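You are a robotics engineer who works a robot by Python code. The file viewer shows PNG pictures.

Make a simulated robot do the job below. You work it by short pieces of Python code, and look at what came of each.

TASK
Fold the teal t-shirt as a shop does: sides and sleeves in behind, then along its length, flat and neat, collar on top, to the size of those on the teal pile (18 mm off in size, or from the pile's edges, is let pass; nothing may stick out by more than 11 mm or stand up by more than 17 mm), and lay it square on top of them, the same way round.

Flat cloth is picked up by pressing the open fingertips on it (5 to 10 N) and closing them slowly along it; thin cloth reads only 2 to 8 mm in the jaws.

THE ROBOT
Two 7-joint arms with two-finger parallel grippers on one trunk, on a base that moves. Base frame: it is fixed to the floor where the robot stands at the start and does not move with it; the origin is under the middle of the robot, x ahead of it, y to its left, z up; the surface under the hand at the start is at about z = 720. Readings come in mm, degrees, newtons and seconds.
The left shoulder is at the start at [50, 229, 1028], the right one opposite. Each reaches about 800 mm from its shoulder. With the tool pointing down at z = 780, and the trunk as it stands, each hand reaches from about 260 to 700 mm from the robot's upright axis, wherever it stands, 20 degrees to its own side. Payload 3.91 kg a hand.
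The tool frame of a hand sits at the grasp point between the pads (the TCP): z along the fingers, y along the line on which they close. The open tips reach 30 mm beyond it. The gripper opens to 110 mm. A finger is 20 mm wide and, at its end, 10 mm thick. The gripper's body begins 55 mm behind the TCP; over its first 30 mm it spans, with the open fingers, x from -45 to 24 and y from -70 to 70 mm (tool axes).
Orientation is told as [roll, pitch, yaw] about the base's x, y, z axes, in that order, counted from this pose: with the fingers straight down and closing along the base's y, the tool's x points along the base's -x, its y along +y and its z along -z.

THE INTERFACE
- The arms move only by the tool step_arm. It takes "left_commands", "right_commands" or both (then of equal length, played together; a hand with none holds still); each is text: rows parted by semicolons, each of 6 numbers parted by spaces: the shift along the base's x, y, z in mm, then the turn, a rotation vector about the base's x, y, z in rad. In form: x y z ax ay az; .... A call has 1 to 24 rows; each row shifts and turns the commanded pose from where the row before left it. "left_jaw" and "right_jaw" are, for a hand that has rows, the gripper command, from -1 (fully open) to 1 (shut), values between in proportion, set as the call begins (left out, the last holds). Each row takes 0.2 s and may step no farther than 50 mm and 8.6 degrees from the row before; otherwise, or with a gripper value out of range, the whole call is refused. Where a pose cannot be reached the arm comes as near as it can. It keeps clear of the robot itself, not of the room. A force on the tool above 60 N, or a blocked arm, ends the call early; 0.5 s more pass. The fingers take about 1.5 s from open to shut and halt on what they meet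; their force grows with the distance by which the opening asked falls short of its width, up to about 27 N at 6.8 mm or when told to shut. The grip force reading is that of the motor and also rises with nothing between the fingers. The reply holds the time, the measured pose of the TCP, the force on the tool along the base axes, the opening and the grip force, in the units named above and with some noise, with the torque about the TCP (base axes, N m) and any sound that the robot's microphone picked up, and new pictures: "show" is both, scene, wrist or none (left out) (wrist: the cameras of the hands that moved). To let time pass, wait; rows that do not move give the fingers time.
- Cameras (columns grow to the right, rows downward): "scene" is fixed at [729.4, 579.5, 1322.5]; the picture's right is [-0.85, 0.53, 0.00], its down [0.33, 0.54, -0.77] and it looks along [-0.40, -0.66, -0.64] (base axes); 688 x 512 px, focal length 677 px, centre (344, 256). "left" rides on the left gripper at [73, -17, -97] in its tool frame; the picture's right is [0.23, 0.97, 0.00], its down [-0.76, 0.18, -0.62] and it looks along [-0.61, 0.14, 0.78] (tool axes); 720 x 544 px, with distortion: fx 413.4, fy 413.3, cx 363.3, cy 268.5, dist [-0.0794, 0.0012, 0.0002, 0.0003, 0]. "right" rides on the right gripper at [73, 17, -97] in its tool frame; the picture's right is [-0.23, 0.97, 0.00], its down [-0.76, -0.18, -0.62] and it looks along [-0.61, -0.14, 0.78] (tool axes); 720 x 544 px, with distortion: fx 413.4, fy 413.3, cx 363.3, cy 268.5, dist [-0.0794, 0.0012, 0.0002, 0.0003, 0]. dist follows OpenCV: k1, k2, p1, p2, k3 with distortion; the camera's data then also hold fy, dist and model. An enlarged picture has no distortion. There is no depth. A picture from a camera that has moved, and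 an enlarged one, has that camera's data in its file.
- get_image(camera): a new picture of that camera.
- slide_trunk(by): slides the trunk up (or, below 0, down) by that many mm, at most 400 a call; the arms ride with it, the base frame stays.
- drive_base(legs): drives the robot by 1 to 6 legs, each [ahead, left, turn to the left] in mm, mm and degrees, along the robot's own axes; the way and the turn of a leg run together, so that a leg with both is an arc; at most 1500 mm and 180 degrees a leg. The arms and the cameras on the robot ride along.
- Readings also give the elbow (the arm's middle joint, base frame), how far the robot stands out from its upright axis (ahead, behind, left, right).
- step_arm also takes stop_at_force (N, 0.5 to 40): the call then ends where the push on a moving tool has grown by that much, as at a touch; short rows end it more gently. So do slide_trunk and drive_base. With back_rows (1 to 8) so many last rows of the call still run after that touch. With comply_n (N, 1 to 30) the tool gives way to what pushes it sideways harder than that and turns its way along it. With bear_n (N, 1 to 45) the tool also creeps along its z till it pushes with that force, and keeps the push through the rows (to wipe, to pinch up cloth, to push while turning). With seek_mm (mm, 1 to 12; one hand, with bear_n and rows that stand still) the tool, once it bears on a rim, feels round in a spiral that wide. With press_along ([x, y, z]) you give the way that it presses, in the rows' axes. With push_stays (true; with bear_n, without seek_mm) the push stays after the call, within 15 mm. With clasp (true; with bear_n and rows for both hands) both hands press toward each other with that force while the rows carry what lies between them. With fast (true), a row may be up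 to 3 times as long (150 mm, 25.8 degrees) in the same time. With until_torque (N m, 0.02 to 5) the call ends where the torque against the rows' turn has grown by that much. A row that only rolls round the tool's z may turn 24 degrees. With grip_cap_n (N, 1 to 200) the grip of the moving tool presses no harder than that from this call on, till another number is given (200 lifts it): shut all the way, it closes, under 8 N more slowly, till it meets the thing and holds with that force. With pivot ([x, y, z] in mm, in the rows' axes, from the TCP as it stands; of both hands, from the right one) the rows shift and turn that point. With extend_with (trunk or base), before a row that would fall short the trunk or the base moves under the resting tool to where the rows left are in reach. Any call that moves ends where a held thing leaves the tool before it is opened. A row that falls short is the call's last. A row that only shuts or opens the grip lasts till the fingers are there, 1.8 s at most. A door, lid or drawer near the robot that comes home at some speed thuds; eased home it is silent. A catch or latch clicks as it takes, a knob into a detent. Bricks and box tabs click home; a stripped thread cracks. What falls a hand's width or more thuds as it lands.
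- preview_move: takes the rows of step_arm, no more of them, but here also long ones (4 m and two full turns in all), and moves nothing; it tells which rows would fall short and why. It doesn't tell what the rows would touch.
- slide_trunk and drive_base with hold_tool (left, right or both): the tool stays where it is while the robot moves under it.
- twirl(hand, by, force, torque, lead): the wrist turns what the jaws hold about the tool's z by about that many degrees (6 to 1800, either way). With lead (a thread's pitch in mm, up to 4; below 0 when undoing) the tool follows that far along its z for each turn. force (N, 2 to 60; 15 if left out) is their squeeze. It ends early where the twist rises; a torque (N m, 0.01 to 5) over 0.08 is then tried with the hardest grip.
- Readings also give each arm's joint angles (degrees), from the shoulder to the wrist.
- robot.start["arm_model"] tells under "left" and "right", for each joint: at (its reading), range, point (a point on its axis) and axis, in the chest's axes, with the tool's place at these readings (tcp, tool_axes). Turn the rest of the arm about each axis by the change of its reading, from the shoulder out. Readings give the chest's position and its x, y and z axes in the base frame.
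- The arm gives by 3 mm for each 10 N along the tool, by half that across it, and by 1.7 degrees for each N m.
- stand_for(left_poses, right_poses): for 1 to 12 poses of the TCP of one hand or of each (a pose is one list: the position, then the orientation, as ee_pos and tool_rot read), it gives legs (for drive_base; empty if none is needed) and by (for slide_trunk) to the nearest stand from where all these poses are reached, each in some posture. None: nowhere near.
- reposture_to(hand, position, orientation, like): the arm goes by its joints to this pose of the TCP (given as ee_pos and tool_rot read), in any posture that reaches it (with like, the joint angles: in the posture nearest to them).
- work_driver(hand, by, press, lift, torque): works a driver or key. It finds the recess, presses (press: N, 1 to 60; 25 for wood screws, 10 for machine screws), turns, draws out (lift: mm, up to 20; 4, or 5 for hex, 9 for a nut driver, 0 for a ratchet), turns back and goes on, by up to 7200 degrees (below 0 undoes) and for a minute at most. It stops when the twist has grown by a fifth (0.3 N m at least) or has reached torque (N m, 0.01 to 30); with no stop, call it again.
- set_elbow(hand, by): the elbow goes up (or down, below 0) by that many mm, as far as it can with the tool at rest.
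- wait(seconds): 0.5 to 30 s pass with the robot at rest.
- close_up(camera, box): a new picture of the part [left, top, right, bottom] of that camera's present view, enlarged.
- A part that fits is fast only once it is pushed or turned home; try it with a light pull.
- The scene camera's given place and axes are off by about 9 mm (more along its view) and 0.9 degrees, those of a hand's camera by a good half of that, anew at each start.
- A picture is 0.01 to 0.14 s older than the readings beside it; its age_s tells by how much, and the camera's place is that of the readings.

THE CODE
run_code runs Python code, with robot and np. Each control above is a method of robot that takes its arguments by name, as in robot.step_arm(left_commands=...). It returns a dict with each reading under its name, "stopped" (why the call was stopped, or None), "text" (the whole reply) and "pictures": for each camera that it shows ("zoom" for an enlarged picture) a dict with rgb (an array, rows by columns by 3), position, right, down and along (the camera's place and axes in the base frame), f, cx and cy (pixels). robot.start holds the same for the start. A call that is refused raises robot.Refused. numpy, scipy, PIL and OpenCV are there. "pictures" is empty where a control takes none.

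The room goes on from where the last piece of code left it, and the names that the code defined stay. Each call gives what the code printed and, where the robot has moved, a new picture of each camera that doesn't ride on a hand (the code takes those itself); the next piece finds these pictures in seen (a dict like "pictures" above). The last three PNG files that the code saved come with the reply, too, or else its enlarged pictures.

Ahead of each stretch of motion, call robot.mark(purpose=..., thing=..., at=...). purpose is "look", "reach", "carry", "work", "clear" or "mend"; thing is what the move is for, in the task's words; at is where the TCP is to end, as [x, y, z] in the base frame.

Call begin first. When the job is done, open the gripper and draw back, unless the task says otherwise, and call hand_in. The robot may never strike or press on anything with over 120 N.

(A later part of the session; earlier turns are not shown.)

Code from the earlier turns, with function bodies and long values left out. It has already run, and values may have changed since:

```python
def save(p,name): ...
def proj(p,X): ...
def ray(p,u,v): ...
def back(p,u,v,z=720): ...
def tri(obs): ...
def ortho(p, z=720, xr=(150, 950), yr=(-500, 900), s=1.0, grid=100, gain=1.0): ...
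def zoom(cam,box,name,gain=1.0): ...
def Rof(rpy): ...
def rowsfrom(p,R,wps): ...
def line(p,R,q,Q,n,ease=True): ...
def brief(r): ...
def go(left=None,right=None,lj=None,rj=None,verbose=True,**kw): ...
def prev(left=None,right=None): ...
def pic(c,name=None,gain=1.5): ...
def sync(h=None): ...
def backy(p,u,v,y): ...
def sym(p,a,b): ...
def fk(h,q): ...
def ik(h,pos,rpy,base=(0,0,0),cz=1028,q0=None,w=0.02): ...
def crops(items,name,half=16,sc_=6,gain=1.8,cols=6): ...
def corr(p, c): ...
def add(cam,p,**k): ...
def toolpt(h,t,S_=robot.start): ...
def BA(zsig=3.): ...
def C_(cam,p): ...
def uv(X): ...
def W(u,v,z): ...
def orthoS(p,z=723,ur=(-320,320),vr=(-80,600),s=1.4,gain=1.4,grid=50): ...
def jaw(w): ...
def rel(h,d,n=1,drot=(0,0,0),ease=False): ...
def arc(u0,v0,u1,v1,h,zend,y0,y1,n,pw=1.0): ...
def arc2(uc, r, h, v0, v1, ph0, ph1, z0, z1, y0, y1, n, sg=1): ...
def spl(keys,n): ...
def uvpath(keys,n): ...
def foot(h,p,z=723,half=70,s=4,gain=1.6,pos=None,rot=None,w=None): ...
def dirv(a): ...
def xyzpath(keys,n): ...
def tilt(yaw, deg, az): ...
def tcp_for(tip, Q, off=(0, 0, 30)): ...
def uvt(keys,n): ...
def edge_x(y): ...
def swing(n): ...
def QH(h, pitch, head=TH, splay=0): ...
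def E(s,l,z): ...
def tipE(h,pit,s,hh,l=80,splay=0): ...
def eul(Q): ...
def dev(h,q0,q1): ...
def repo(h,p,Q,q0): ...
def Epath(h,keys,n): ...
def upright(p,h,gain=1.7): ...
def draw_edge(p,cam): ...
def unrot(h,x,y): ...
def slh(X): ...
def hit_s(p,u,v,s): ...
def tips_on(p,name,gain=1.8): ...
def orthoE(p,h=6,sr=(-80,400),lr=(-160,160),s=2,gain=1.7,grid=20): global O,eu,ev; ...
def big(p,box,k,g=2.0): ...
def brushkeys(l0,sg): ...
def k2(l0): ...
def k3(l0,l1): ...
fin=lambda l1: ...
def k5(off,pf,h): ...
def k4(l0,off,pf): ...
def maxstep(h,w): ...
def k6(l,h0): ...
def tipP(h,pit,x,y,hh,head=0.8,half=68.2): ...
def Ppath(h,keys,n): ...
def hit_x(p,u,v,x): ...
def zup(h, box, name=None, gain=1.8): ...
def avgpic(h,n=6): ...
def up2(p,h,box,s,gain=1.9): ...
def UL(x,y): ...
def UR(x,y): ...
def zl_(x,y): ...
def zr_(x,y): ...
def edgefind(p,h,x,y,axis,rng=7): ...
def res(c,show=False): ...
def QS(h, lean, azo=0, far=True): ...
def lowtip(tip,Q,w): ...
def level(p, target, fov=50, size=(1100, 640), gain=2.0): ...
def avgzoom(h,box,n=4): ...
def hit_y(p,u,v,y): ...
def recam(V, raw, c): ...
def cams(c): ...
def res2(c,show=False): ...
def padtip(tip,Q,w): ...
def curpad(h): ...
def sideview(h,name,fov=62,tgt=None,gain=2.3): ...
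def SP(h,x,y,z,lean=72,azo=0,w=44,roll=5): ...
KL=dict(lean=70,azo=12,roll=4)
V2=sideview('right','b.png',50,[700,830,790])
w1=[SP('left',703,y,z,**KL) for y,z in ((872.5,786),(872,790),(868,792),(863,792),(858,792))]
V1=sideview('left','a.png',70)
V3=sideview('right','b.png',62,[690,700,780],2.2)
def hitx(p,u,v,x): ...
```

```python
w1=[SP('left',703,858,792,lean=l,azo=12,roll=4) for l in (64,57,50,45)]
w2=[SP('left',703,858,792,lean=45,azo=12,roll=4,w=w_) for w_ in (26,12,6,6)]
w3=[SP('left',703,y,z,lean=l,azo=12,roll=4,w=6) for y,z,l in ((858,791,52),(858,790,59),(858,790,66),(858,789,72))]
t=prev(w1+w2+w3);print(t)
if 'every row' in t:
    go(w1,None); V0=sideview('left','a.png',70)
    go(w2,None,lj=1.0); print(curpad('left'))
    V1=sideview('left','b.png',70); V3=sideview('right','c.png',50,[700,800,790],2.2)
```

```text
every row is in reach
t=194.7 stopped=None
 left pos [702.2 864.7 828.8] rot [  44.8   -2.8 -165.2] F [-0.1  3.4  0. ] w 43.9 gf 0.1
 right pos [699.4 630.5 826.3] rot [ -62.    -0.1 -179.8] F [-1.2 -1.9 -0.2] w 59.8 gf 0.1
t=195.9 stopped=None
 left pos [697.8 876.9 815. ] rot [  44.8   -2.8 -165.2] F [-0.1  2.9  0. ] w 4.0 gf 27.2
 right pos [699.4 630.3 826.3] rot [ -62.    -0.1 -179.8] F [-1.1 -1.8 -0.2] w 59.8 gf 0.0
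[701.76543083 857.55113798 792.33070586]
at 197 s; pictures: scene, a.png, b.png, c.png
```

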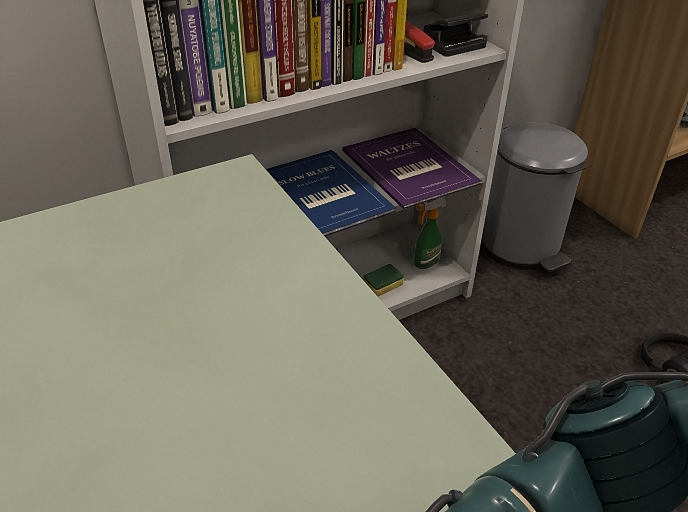

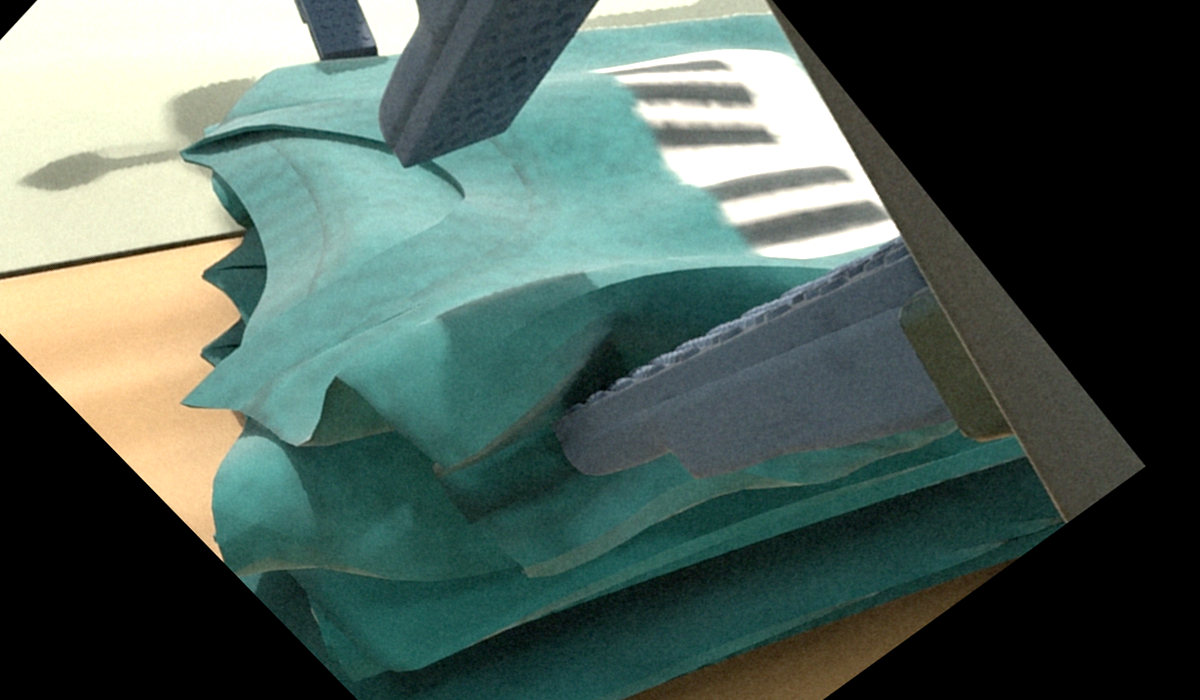

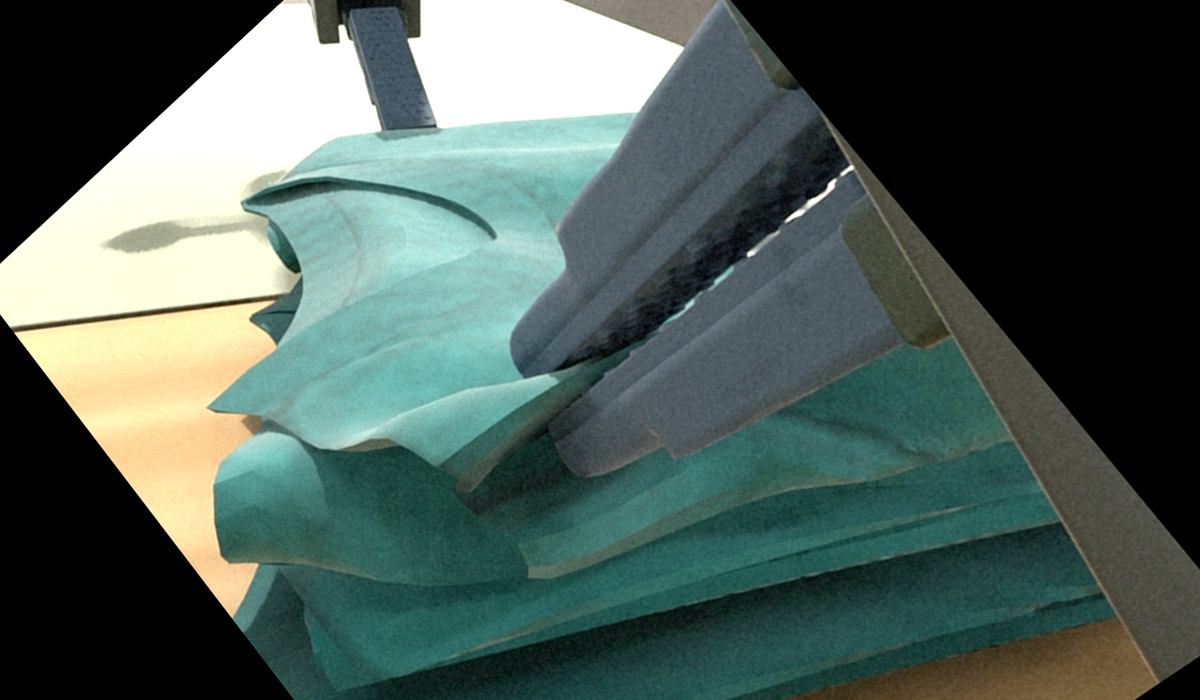

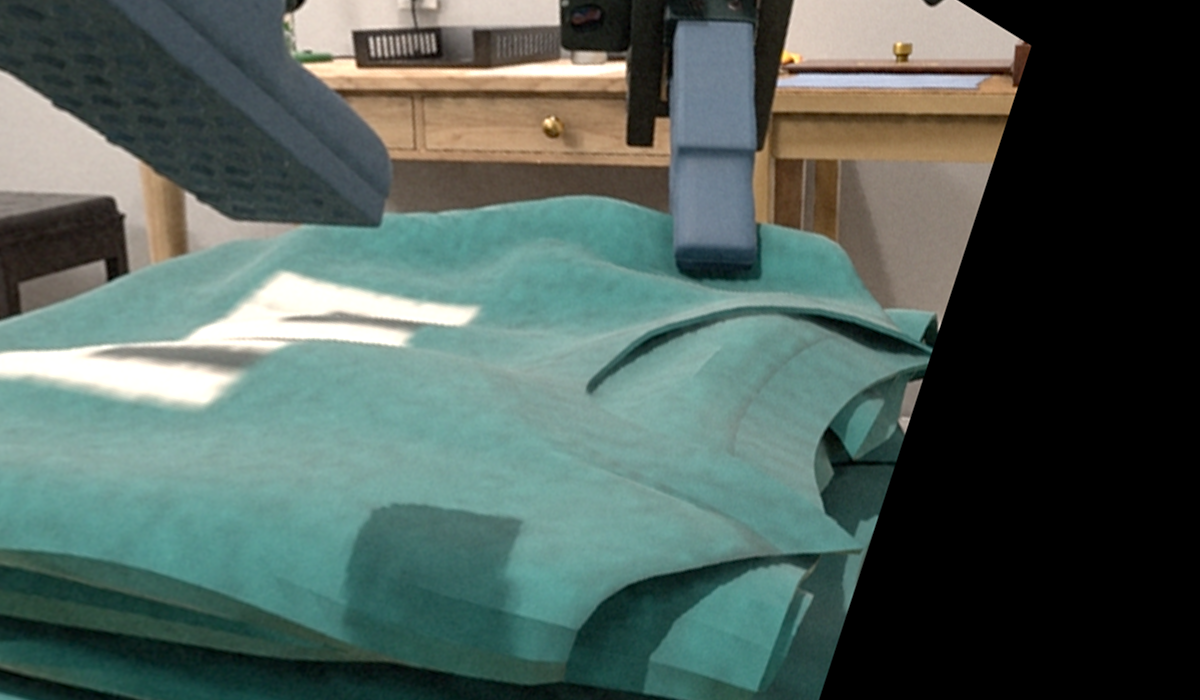

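```python
w3=[SP('left',703,y,z,lean=l,azo=12,roll=4,w=5) for y,z,l in ((858,792,52),(858,791.5,59),(858,791,66),(858,791,72))]
go(w3,None)
w4=[SP('left',703,858,791,lean=72,azo=12,roll=4,w=w_) for w_ in (18,32,44)]+[SP('left',x,y,791,lean=l,azo=12,roll=4) for x,y,l in ((702,865,71),(699,876,70),(692,888,70),(680,898,70),(668,902,70))]
print(prev(w4))
go(w4,None,lj=jaw(44)); print(curpad('left'))
V1=sideview('left','a.png',75,[680,865,790]); V3=sideview('right','b.png',50,[700,800,790],2.2)
```

```text
t=201.1 stopped=None
 left pos [696.7 885.3 802.9] rot [  72.1   -3.7 -166.7] F [ 1.   4.9 -0.1] w 4.0 gf 27.2
 right pos [699.5 630.2 826.3] rot [ -62.    -0.1 -179.8] F [-1.1 -1.7 -0.2] w 59.8 gf 0.1
every row is in reach
t=203.1 stopped=None
 left pos [664.1 923.5 821.6] rot [  69.9   -3.8 -166.4] F [ 0.4  4.8 -0.8] w 44.3 gf 0.1
 right pos [699.4 630.3 826.4] rot [ -62.1   -0.1 -179.8] F [-1.1 -1.7 -0.2] w 59.8 gf 0.0
[666.93068411 903.03091506 790.5576694 ]
at 203 s; pictures: scene, a.png, b.png
```

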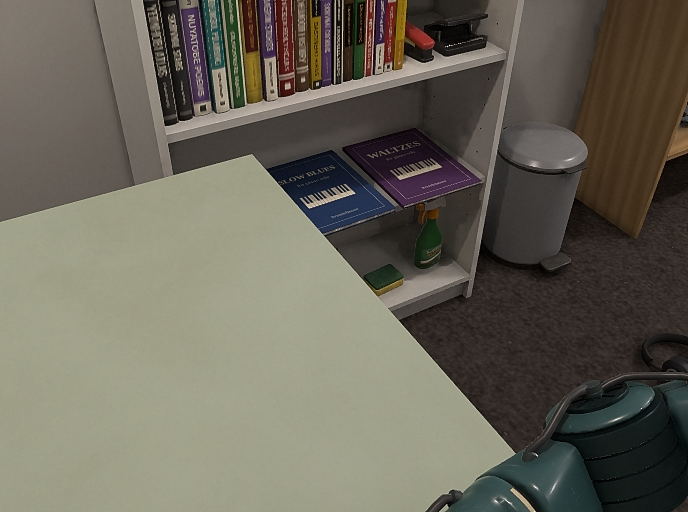

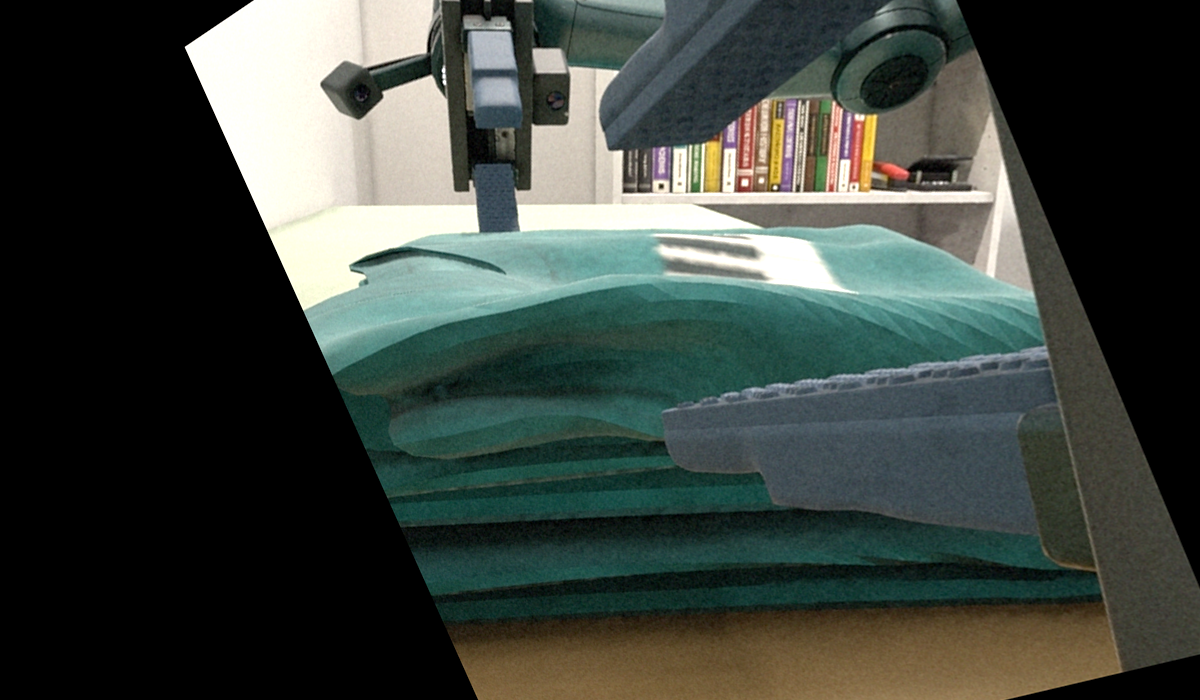

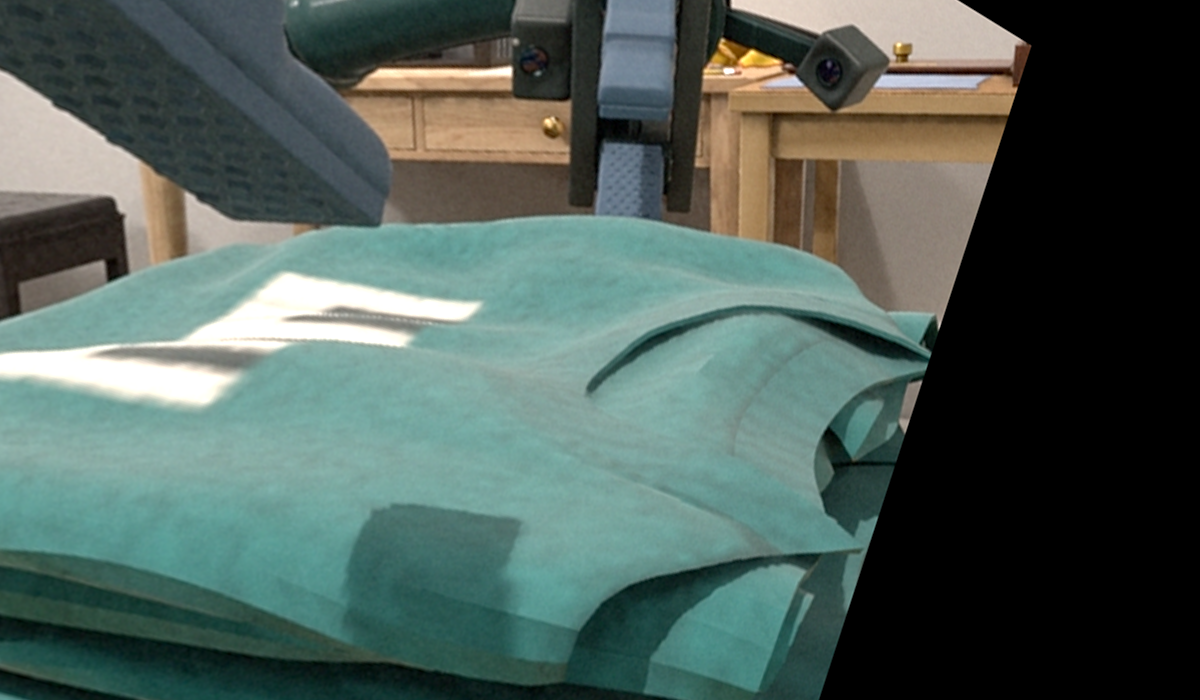

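```python
w1=[SP('left',x,y,z,lean=l,azo=12,roll=4) for x,y,z,l in ((661,895,790,70),(658,885,790,68),(658,876,790,64),(658,869,790,58),(658,865,790,52),(658,863,790,47))]
t=prev(w1);print(t)
if 'every row' in t:
    go(w1,None); print(curpad('left'))
    V1=sideview('left','a.png',75,[670,865,790]); V3=sideview('right','b.png',50,[700,800,790],2.2)
```

```text
every row is in reach
t=204.8 stopped=None
 left pos [657.3 869.9 826.7] rot [  46.9   -2.9 -165.2] F [-0.3  3.4 -0.2] w 44.3 gf 0.0
 right pos [699.5 630.3 826.4] rot [ -62.    -0.1 -179.8] F [-1.1 -1.6  0.1] w 59.8 gf 0.0
[657.23570187 862.88033232 790.07565521]
at 205 s; pictures: scene, a.png, b.png
```

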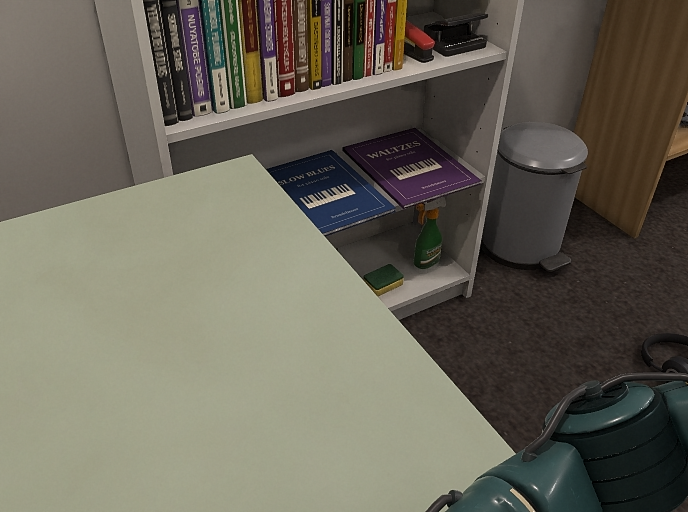

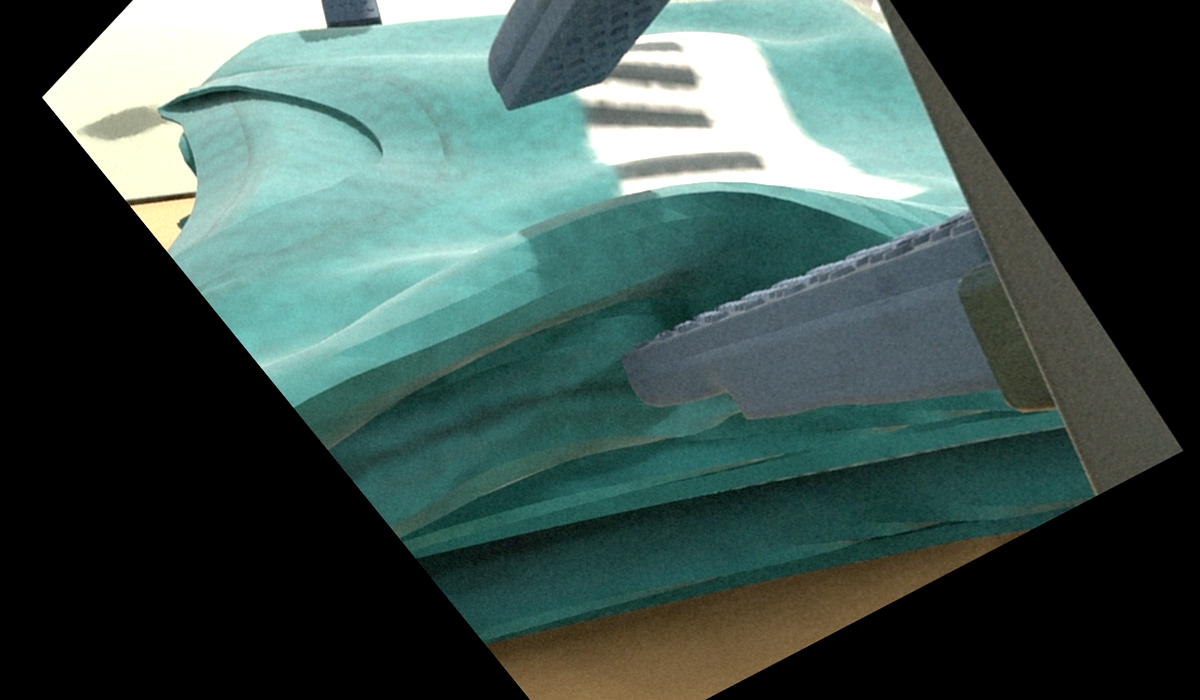

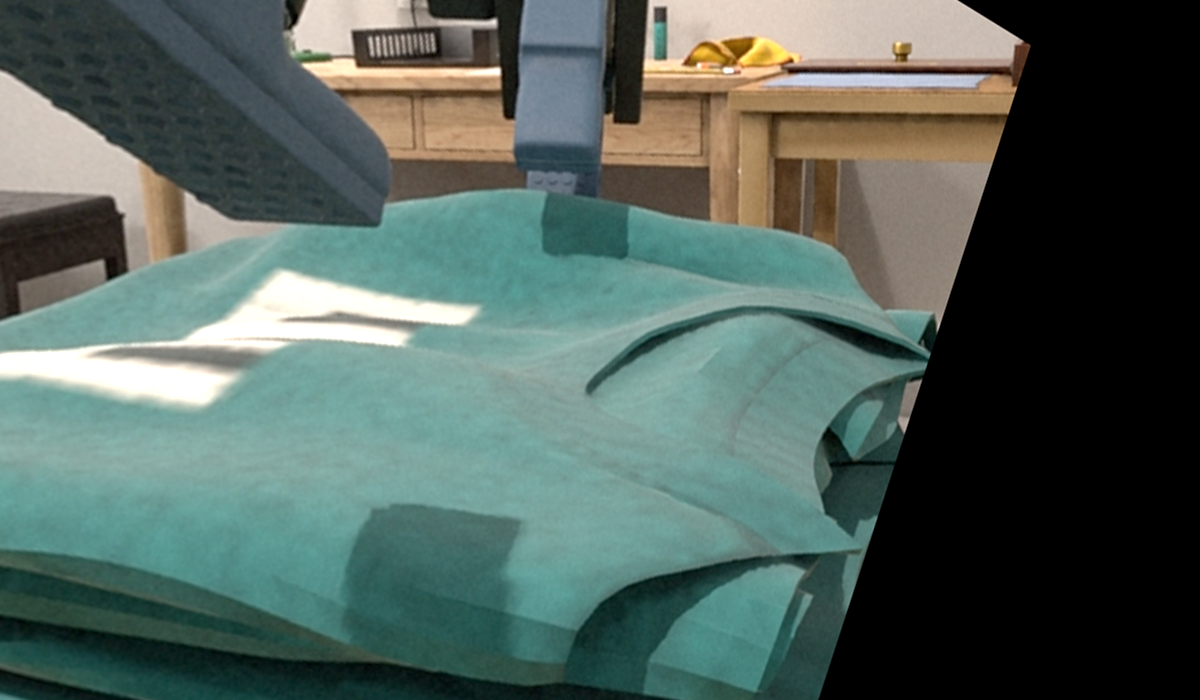

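```python
def crease(h,x,y,z,lean0,nextx,azo=12,roll=4,out=40):
    s=1 if h=='left' else -1
    S_=lambda x_,y_,z_,l,w_: SP(h,x_,y_,z_,lean=l,azo=azo,roll=roll,w=w_)
    w2=[S_(x,y,z,lean0,w_) for w_ in (26,12,5)]+[S_(x,y,z,l,5) for l in np.linspace(lean0,72,5)[1:]]
    w4=[S_(x,y,z,72,w_) for w_ in (18,32,44)]+[S_(x+(nextx-x)*f,y+s*out*g,z,70,44) for f,g in ((0.02,.17),(.1,.42),(.3,.7),(.65,.92),(1,1))]
    a=(lambda w:(w,None)) if h=='left' else (lambda w:(None,w))
    t=prev(*a(w2+w4))
    if 'every row' not in t: print(t); return False
    go(*a(w2),**{h[0]+'j':1.0}); go(*a(w4),**{h[0]+'j':jaw(44)}); return True
crease('left',658,863,790,47,625,out=45)
V1=sideview('left','a.png',80,[640,870,790]); V3=sideview('right','b.png',50,[700,800,790],2.2)
```

```text
t=206.6 stopped=None
 left pos [652.  890.5 801.2] rot [  72.1   -3.9 -166.9] F [ 0.5  5.  -0.6] w 4.0 gf 27.4
 right pos [699.4 630.2 826.3] rot [ -62.    -0.1 -179.8] F [-1.2 -1.7  0. ] w 59.8 gf 0.1
t=208.8 stopped=None
 left pos [621.5 928.7 820.9] rot [  70.    -3.8 -166.6] F [ 0.4  4.8 -1. ] w 43.9 gf 0.1
 right pos [699.5 630.3 826.3] rot [ -62.1   -0.1 -179.8] F [-1.1 -1.4  0. ] w 59.8 gf 0.1
at 209 s; pictures: scene, a.png, b.png
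```

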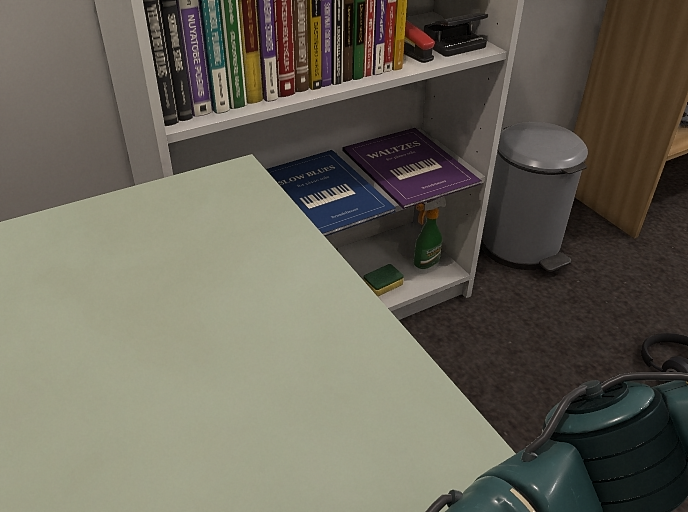

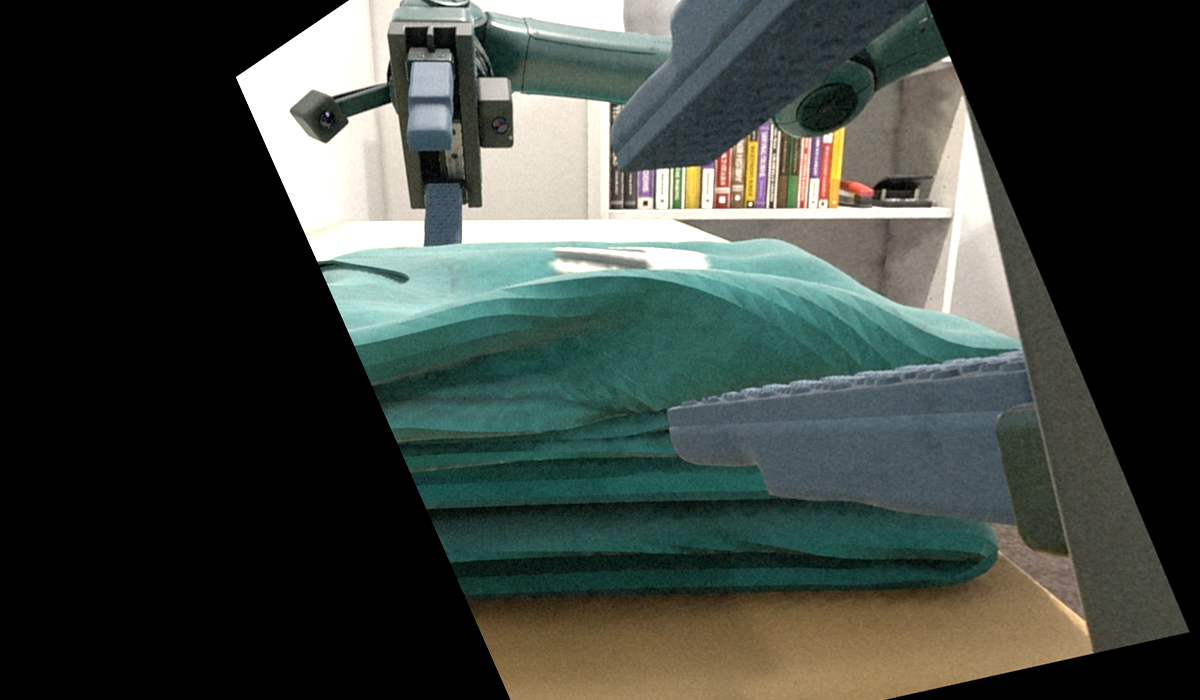

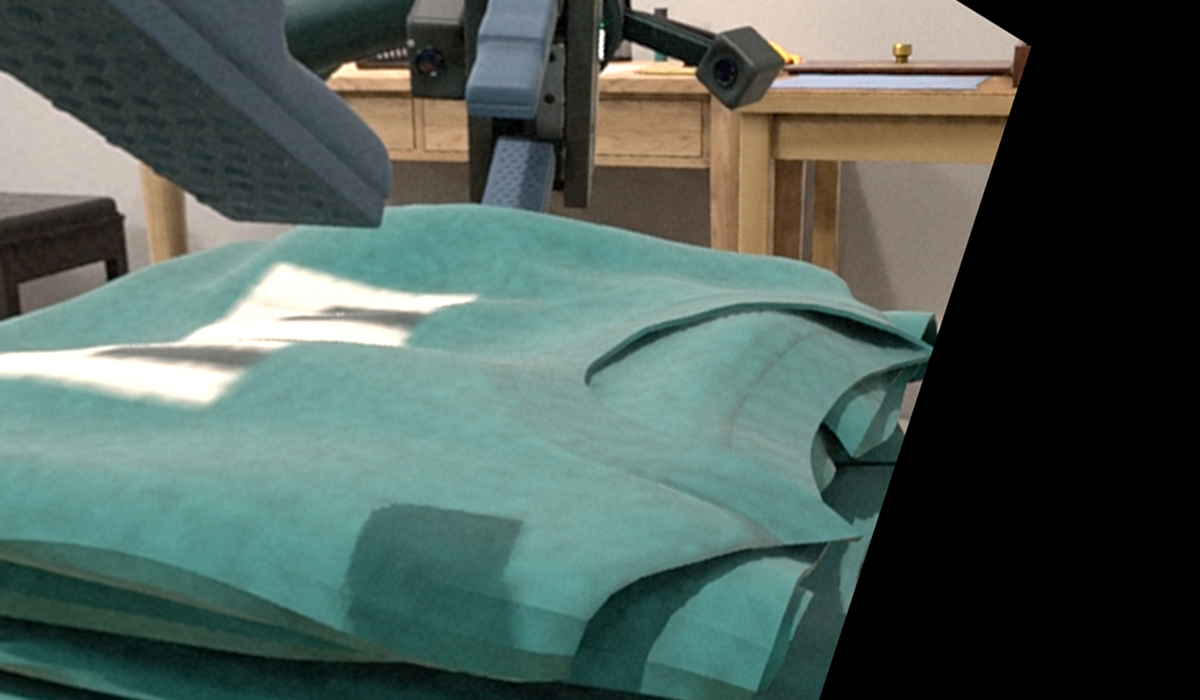

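```python
w1=[SP('left',x,y,z,lean=l,azo=12,roll=4) for x,y,z,l in ((620,899,791,70),(618,889,791,68),(618,880,791,64),(618,873,791,58),(618,869,791,52),(618,867,791,47))]
t=prev(w1);print(t)
if 'every row' in t:
    go(w1,None); print(curpad('left'))
    V1=sideview('left','a.png',75,[630,870,790]); V3=sideview('right','b.png',50,[700,800,790],2.2)
```

```text
every row is in reach
t=210.4 stopped=None
 left pos [617.2 875.2 827.3] rot [  46.7   -2.8 -165.3] F [-0.1  3.3 -0.2] w 43.9 gf 0.1
 right pos [699.4 630.3 826.4] rot [ -62.    -0.1 -179.8] F [-1.1 -1.7  0. ] w 59.8 gf 0.1
[617.19336691 868.18937335 790.79447206]
at 210 s; pictures: scene, a.png, b.png
```

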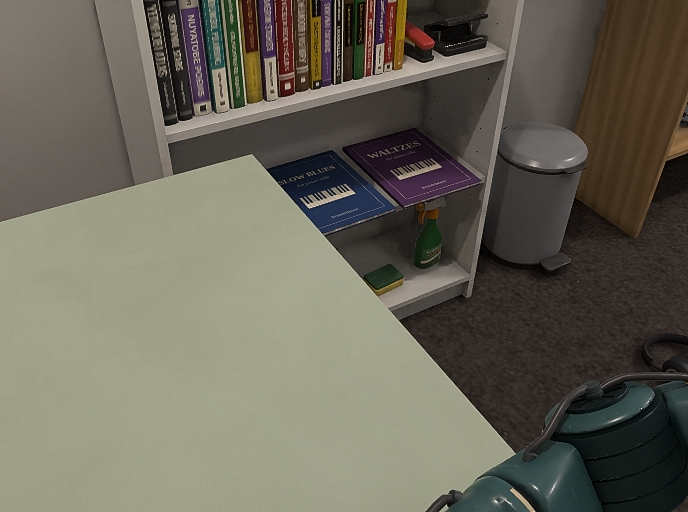

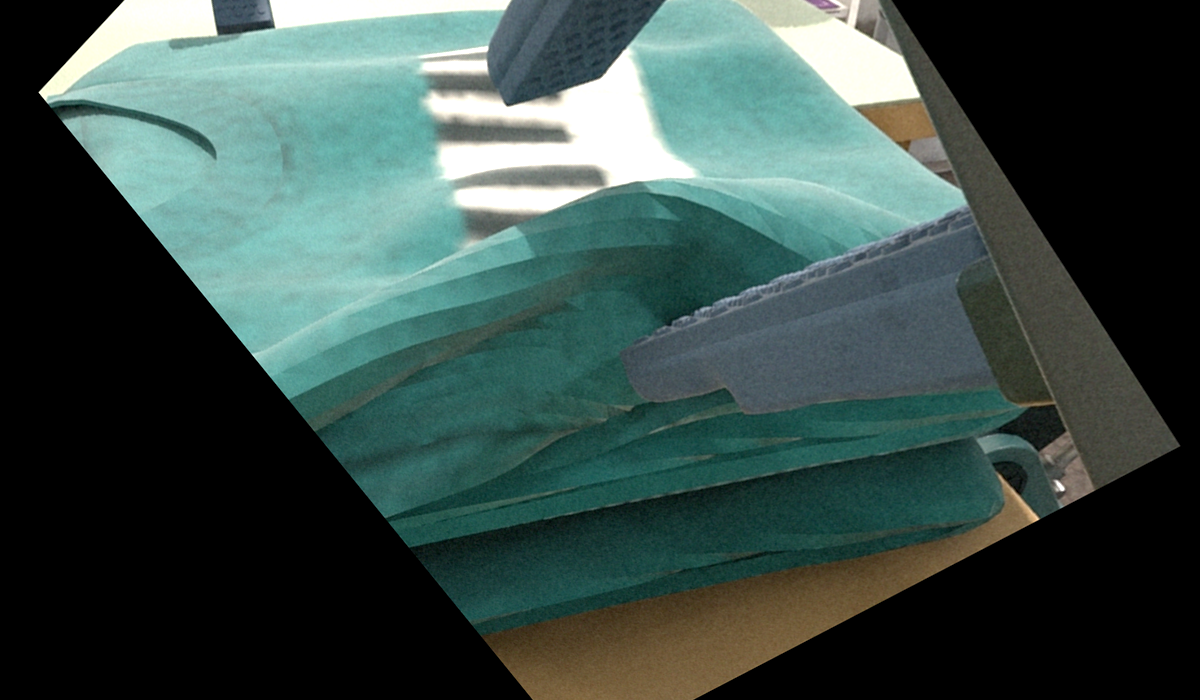

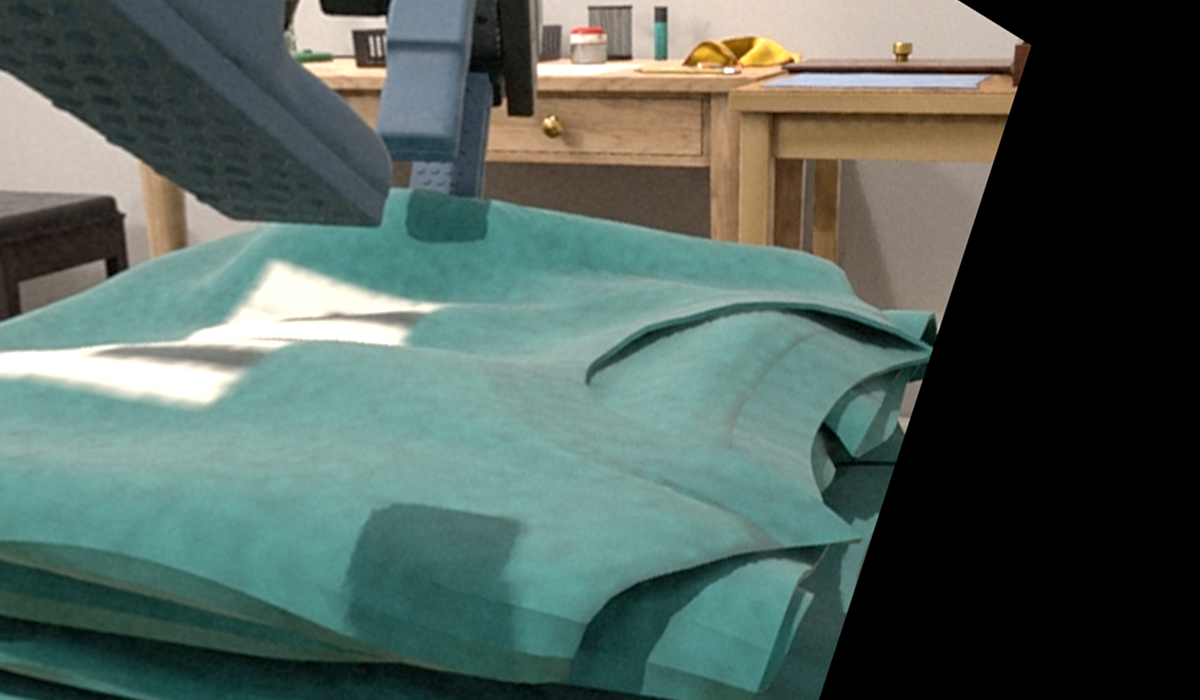

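```python
crease('left',618,867,791,47,590,out=55)
V1=sideview('left','a.png',80,[610,870,790]); V3=sideview('right','b.png',56,[670,800,790],2.2)
```

```text
t=212.3 stopped=None
 left pos [611.8 894.9 802.2] rot [  72.    -3.6 -166.8] F [ 0.5  5.  -1. ] w 3.6 gf 27.6
 right pos [699.4 630.3 826.4] rot [ -62.    -0.1 -179.8] F [-1.1 -1.6  0.1] w 59.8 gf 0.1
t=214.3 stopped=None
 left pos [586.3 942.9 821.6] rot [  69.9   -3.8 -166.5] F [ 0.4  4.8 -0.9] w 43.6 gf 0.2
 right pos [699.4 630.3 826.3] rot [ -62.1   -0.1 -179.8] F [-1.1 -1.8  0.2] w 59.8 gf 0.0
at 214 s; pictures: scene, a.png, b.png
```

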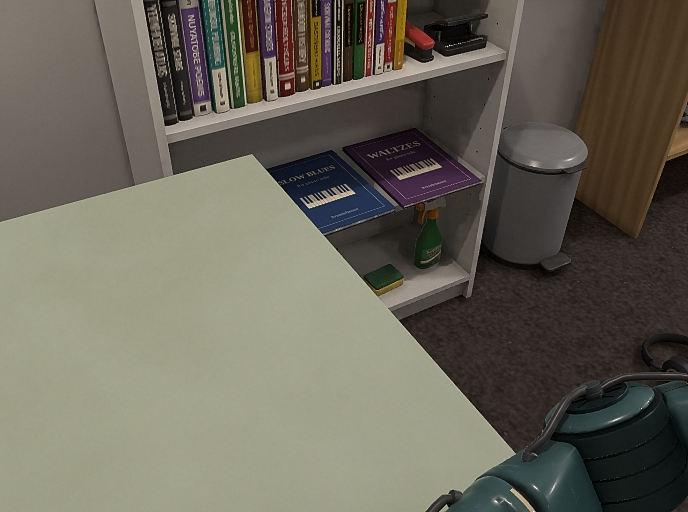

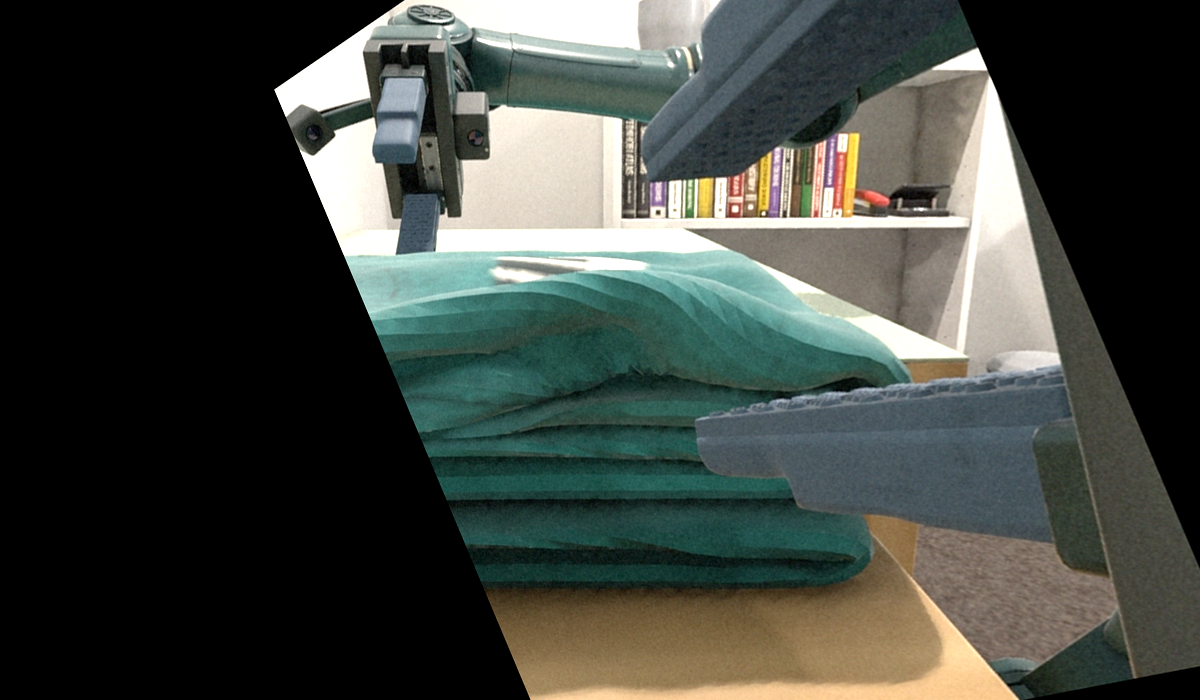

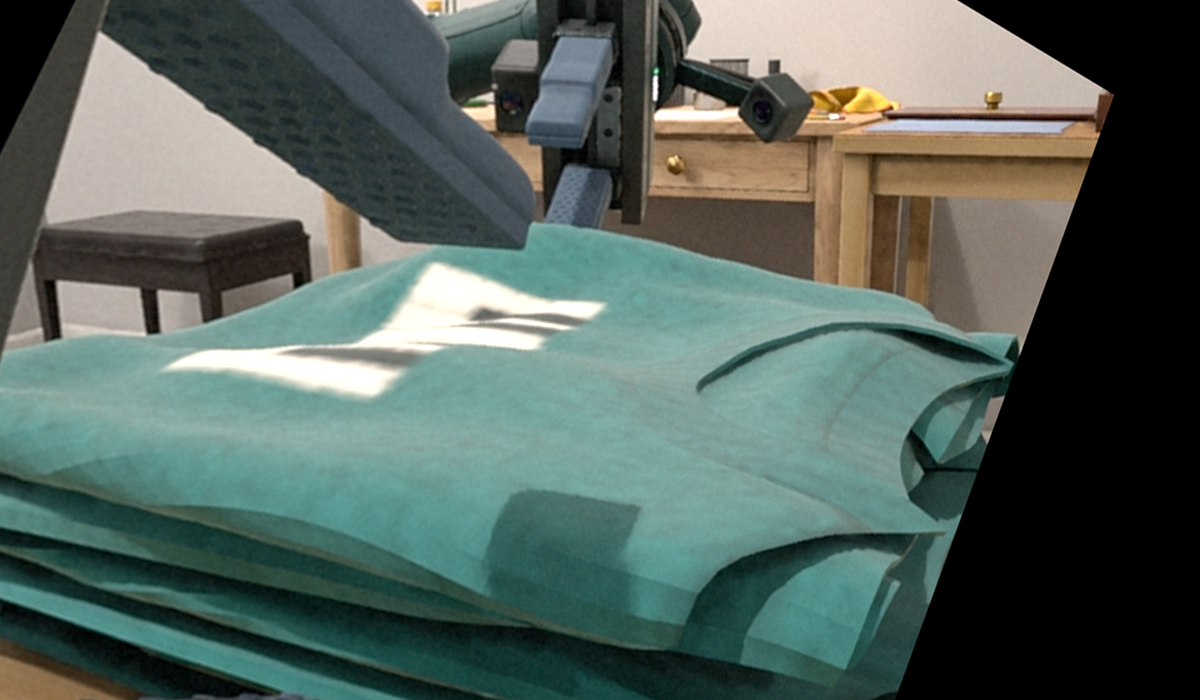

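```python
S_=lambda x,y,z,l=68: SP('left',x,y,z,lean=l,azo=12,roll=2)
w1=[S_(*k) for k in spl([(590,922,791),(596,912,815),(606,885,833),(610,864,830)],7)]
w2=[S_(610,864-3*i/6,830-38*i/6) for i in range(1,7)]
t=prev(w1+w2);print(t)
if 'every row' in t:
    robot.mark(purpose='mend',thing="tucked left side of the teal t-shirt (press flat)",at=[float(v) for v in w2[-1][0]])
    go(w1,None)
    r=go(w2,None,stop_at_force=3); print(curpad('left'))
    V1=sideview('left','a.png',80); V3=sideview('right','b.png',56,[670,800,790],2.2)
```

```text
every row is in reach
t=216.1 stopped=None
 left pos [606.1 883.1 861.4] rot [  67.8   -1.8 -167.3] F [ 0.4  4.6 -0.7] w 43.6 gf 0.0
 right pos [699.4 630.3 826.2] rot [ -62.    -0.1 -179.8] F [-1.  -1.6  0. ] w 59.8 gf 0.0
t=218.0 stopped=None
 left pos [606.3 880.3 823.5] rot [  67.9   -1.8 -167.3] F [ 0.5  4.9 -0.1] w 43.6 gf 0.1
 right pos [699.4 630.3 826.4] rot [ -62.    -0.1 -179.8] F [-1.3 -1.6  0. ] w 59.8 gf 0.2
[609.6429301  860.96778915 792.03048393]
at 218 s; pictures: scene, a.png, b.png
```

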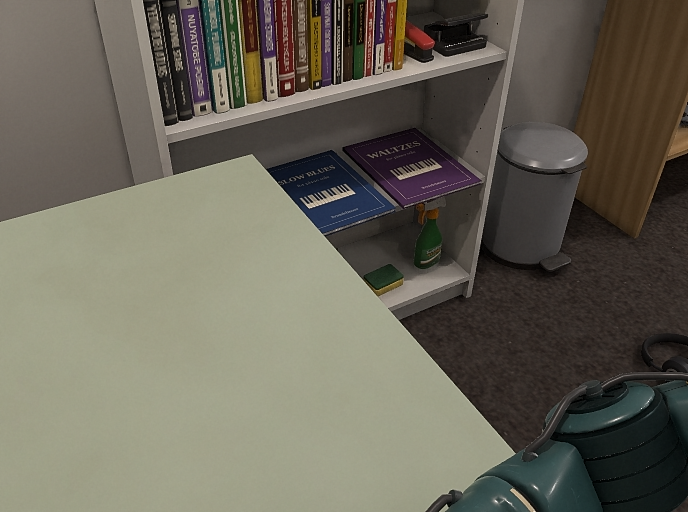

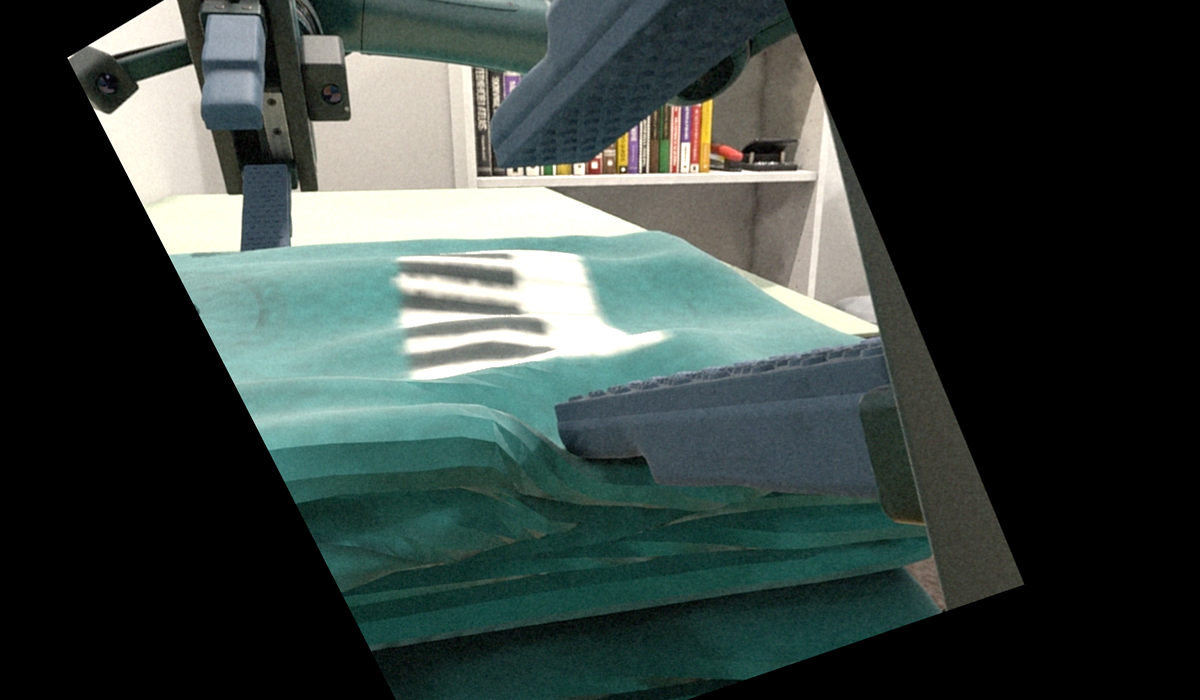

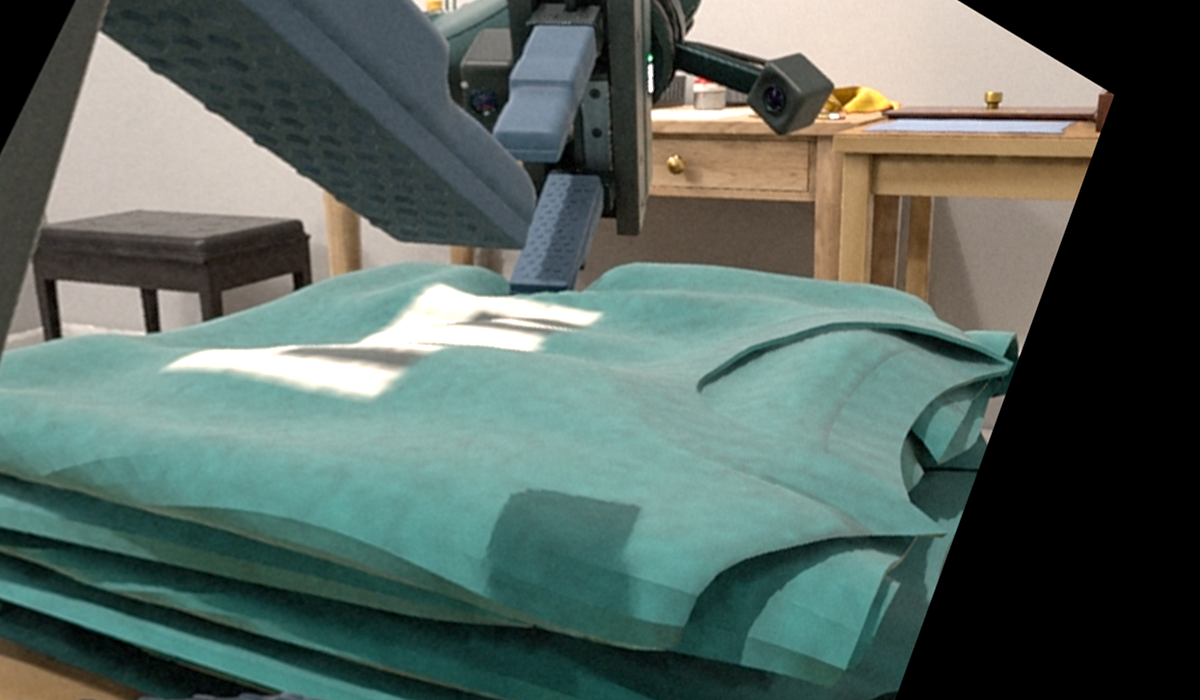

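```python
r=go([S_(610,861,792-3*i) for i in range(1,4)],None,stop_at_force=2.5); print(curpad('left'))
zc=curpad('left')[2]; sync('left')
def pat(xy0,xy1,zc,zt=815):
    (x0,y0),(x1,y1)=xy0,xy1
    w=[S_(x0,y0,zc+10),S_(x0+(x1-x0)*.15,y0+(y1-y0+2)*.15,zt-2),S_((x0+x1)/2,(y0+y1)/2+1,zt+2),S_(x0+(x1-x0)*.9,y1+2,zt),S_(x1,y1+2,zt-8),S_(x1,y1+1,zc+9),S_(x1,y1,zc+3),S_(x1,y1,zc)]
    return w
print(zc)
```

```text
t=219.7 stopped=stopped in row 3 (left hand): the force on the tool changed by as much as was asked; the commanded pose now lies on the row's line, as far along as the tool got
 left pos [605.6 879.8 817.1] rot [  68.    -1.8 -167.2] F [0.4 4.7 1.8] w 43.2 gf 0.0
 right pos [699.3 630.3 826.4] rot [ -62.    -0.1 -179.8] F [-1.2 -1.6  0.1] w 59.8 gf 0.1
[609.01216157 860.34856534 785.85005851]
785.8500585111549
at 220 s; pictures: scene
```

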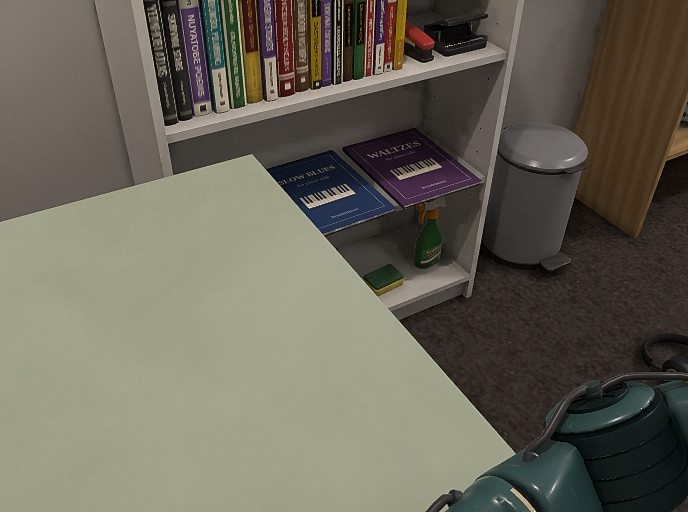

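```python
wA=pat((609,860),(576,865),788,820)+pat((576,865),(643,858),789,820)
wB=pat((643,858),(677,855),789,818)+pat((677,855),(711,851),789,818)+[S_(711,851,800),S_(711,853,815)]
print(prev(wA),prev(wA[-1:]+wB))
r=go(wA,None); r=go(wB,None)
V1=sideview('left','a.png',80,[690,860,785]); V3=sideview('right','b.png',56,[670,800,790],2.2)
```

```text
every row is in reach every row is in reach
t=223.2 stopped=None
 left pos [640.  877.8 820.6] rot [  67.9   -1.7 -167.3] F [ 0.1  4.6 -0.1] w 43.6 gf 0.0
 right pos [699.4 630.2 826.4] rot [ -62.    -0.1 -179.8] F [-1.1 -1.7  0. ] w 59.8 gf 0.0
t=227.2 stopped=None
 left pos [707.8 873.9 846.4] rot [  68.1   -1.9 -167.3] F [ 0.4  4.8 -1. ] w 43.6 gf 0.1
 right pos [699.4 630.3 826.3] rot [ -62.    -0.1 -179.8] F [-1.3 -1.7  0.1] w 59.8 gf 0.0
at 227 s; pictures: scene, a.png, b.png
```

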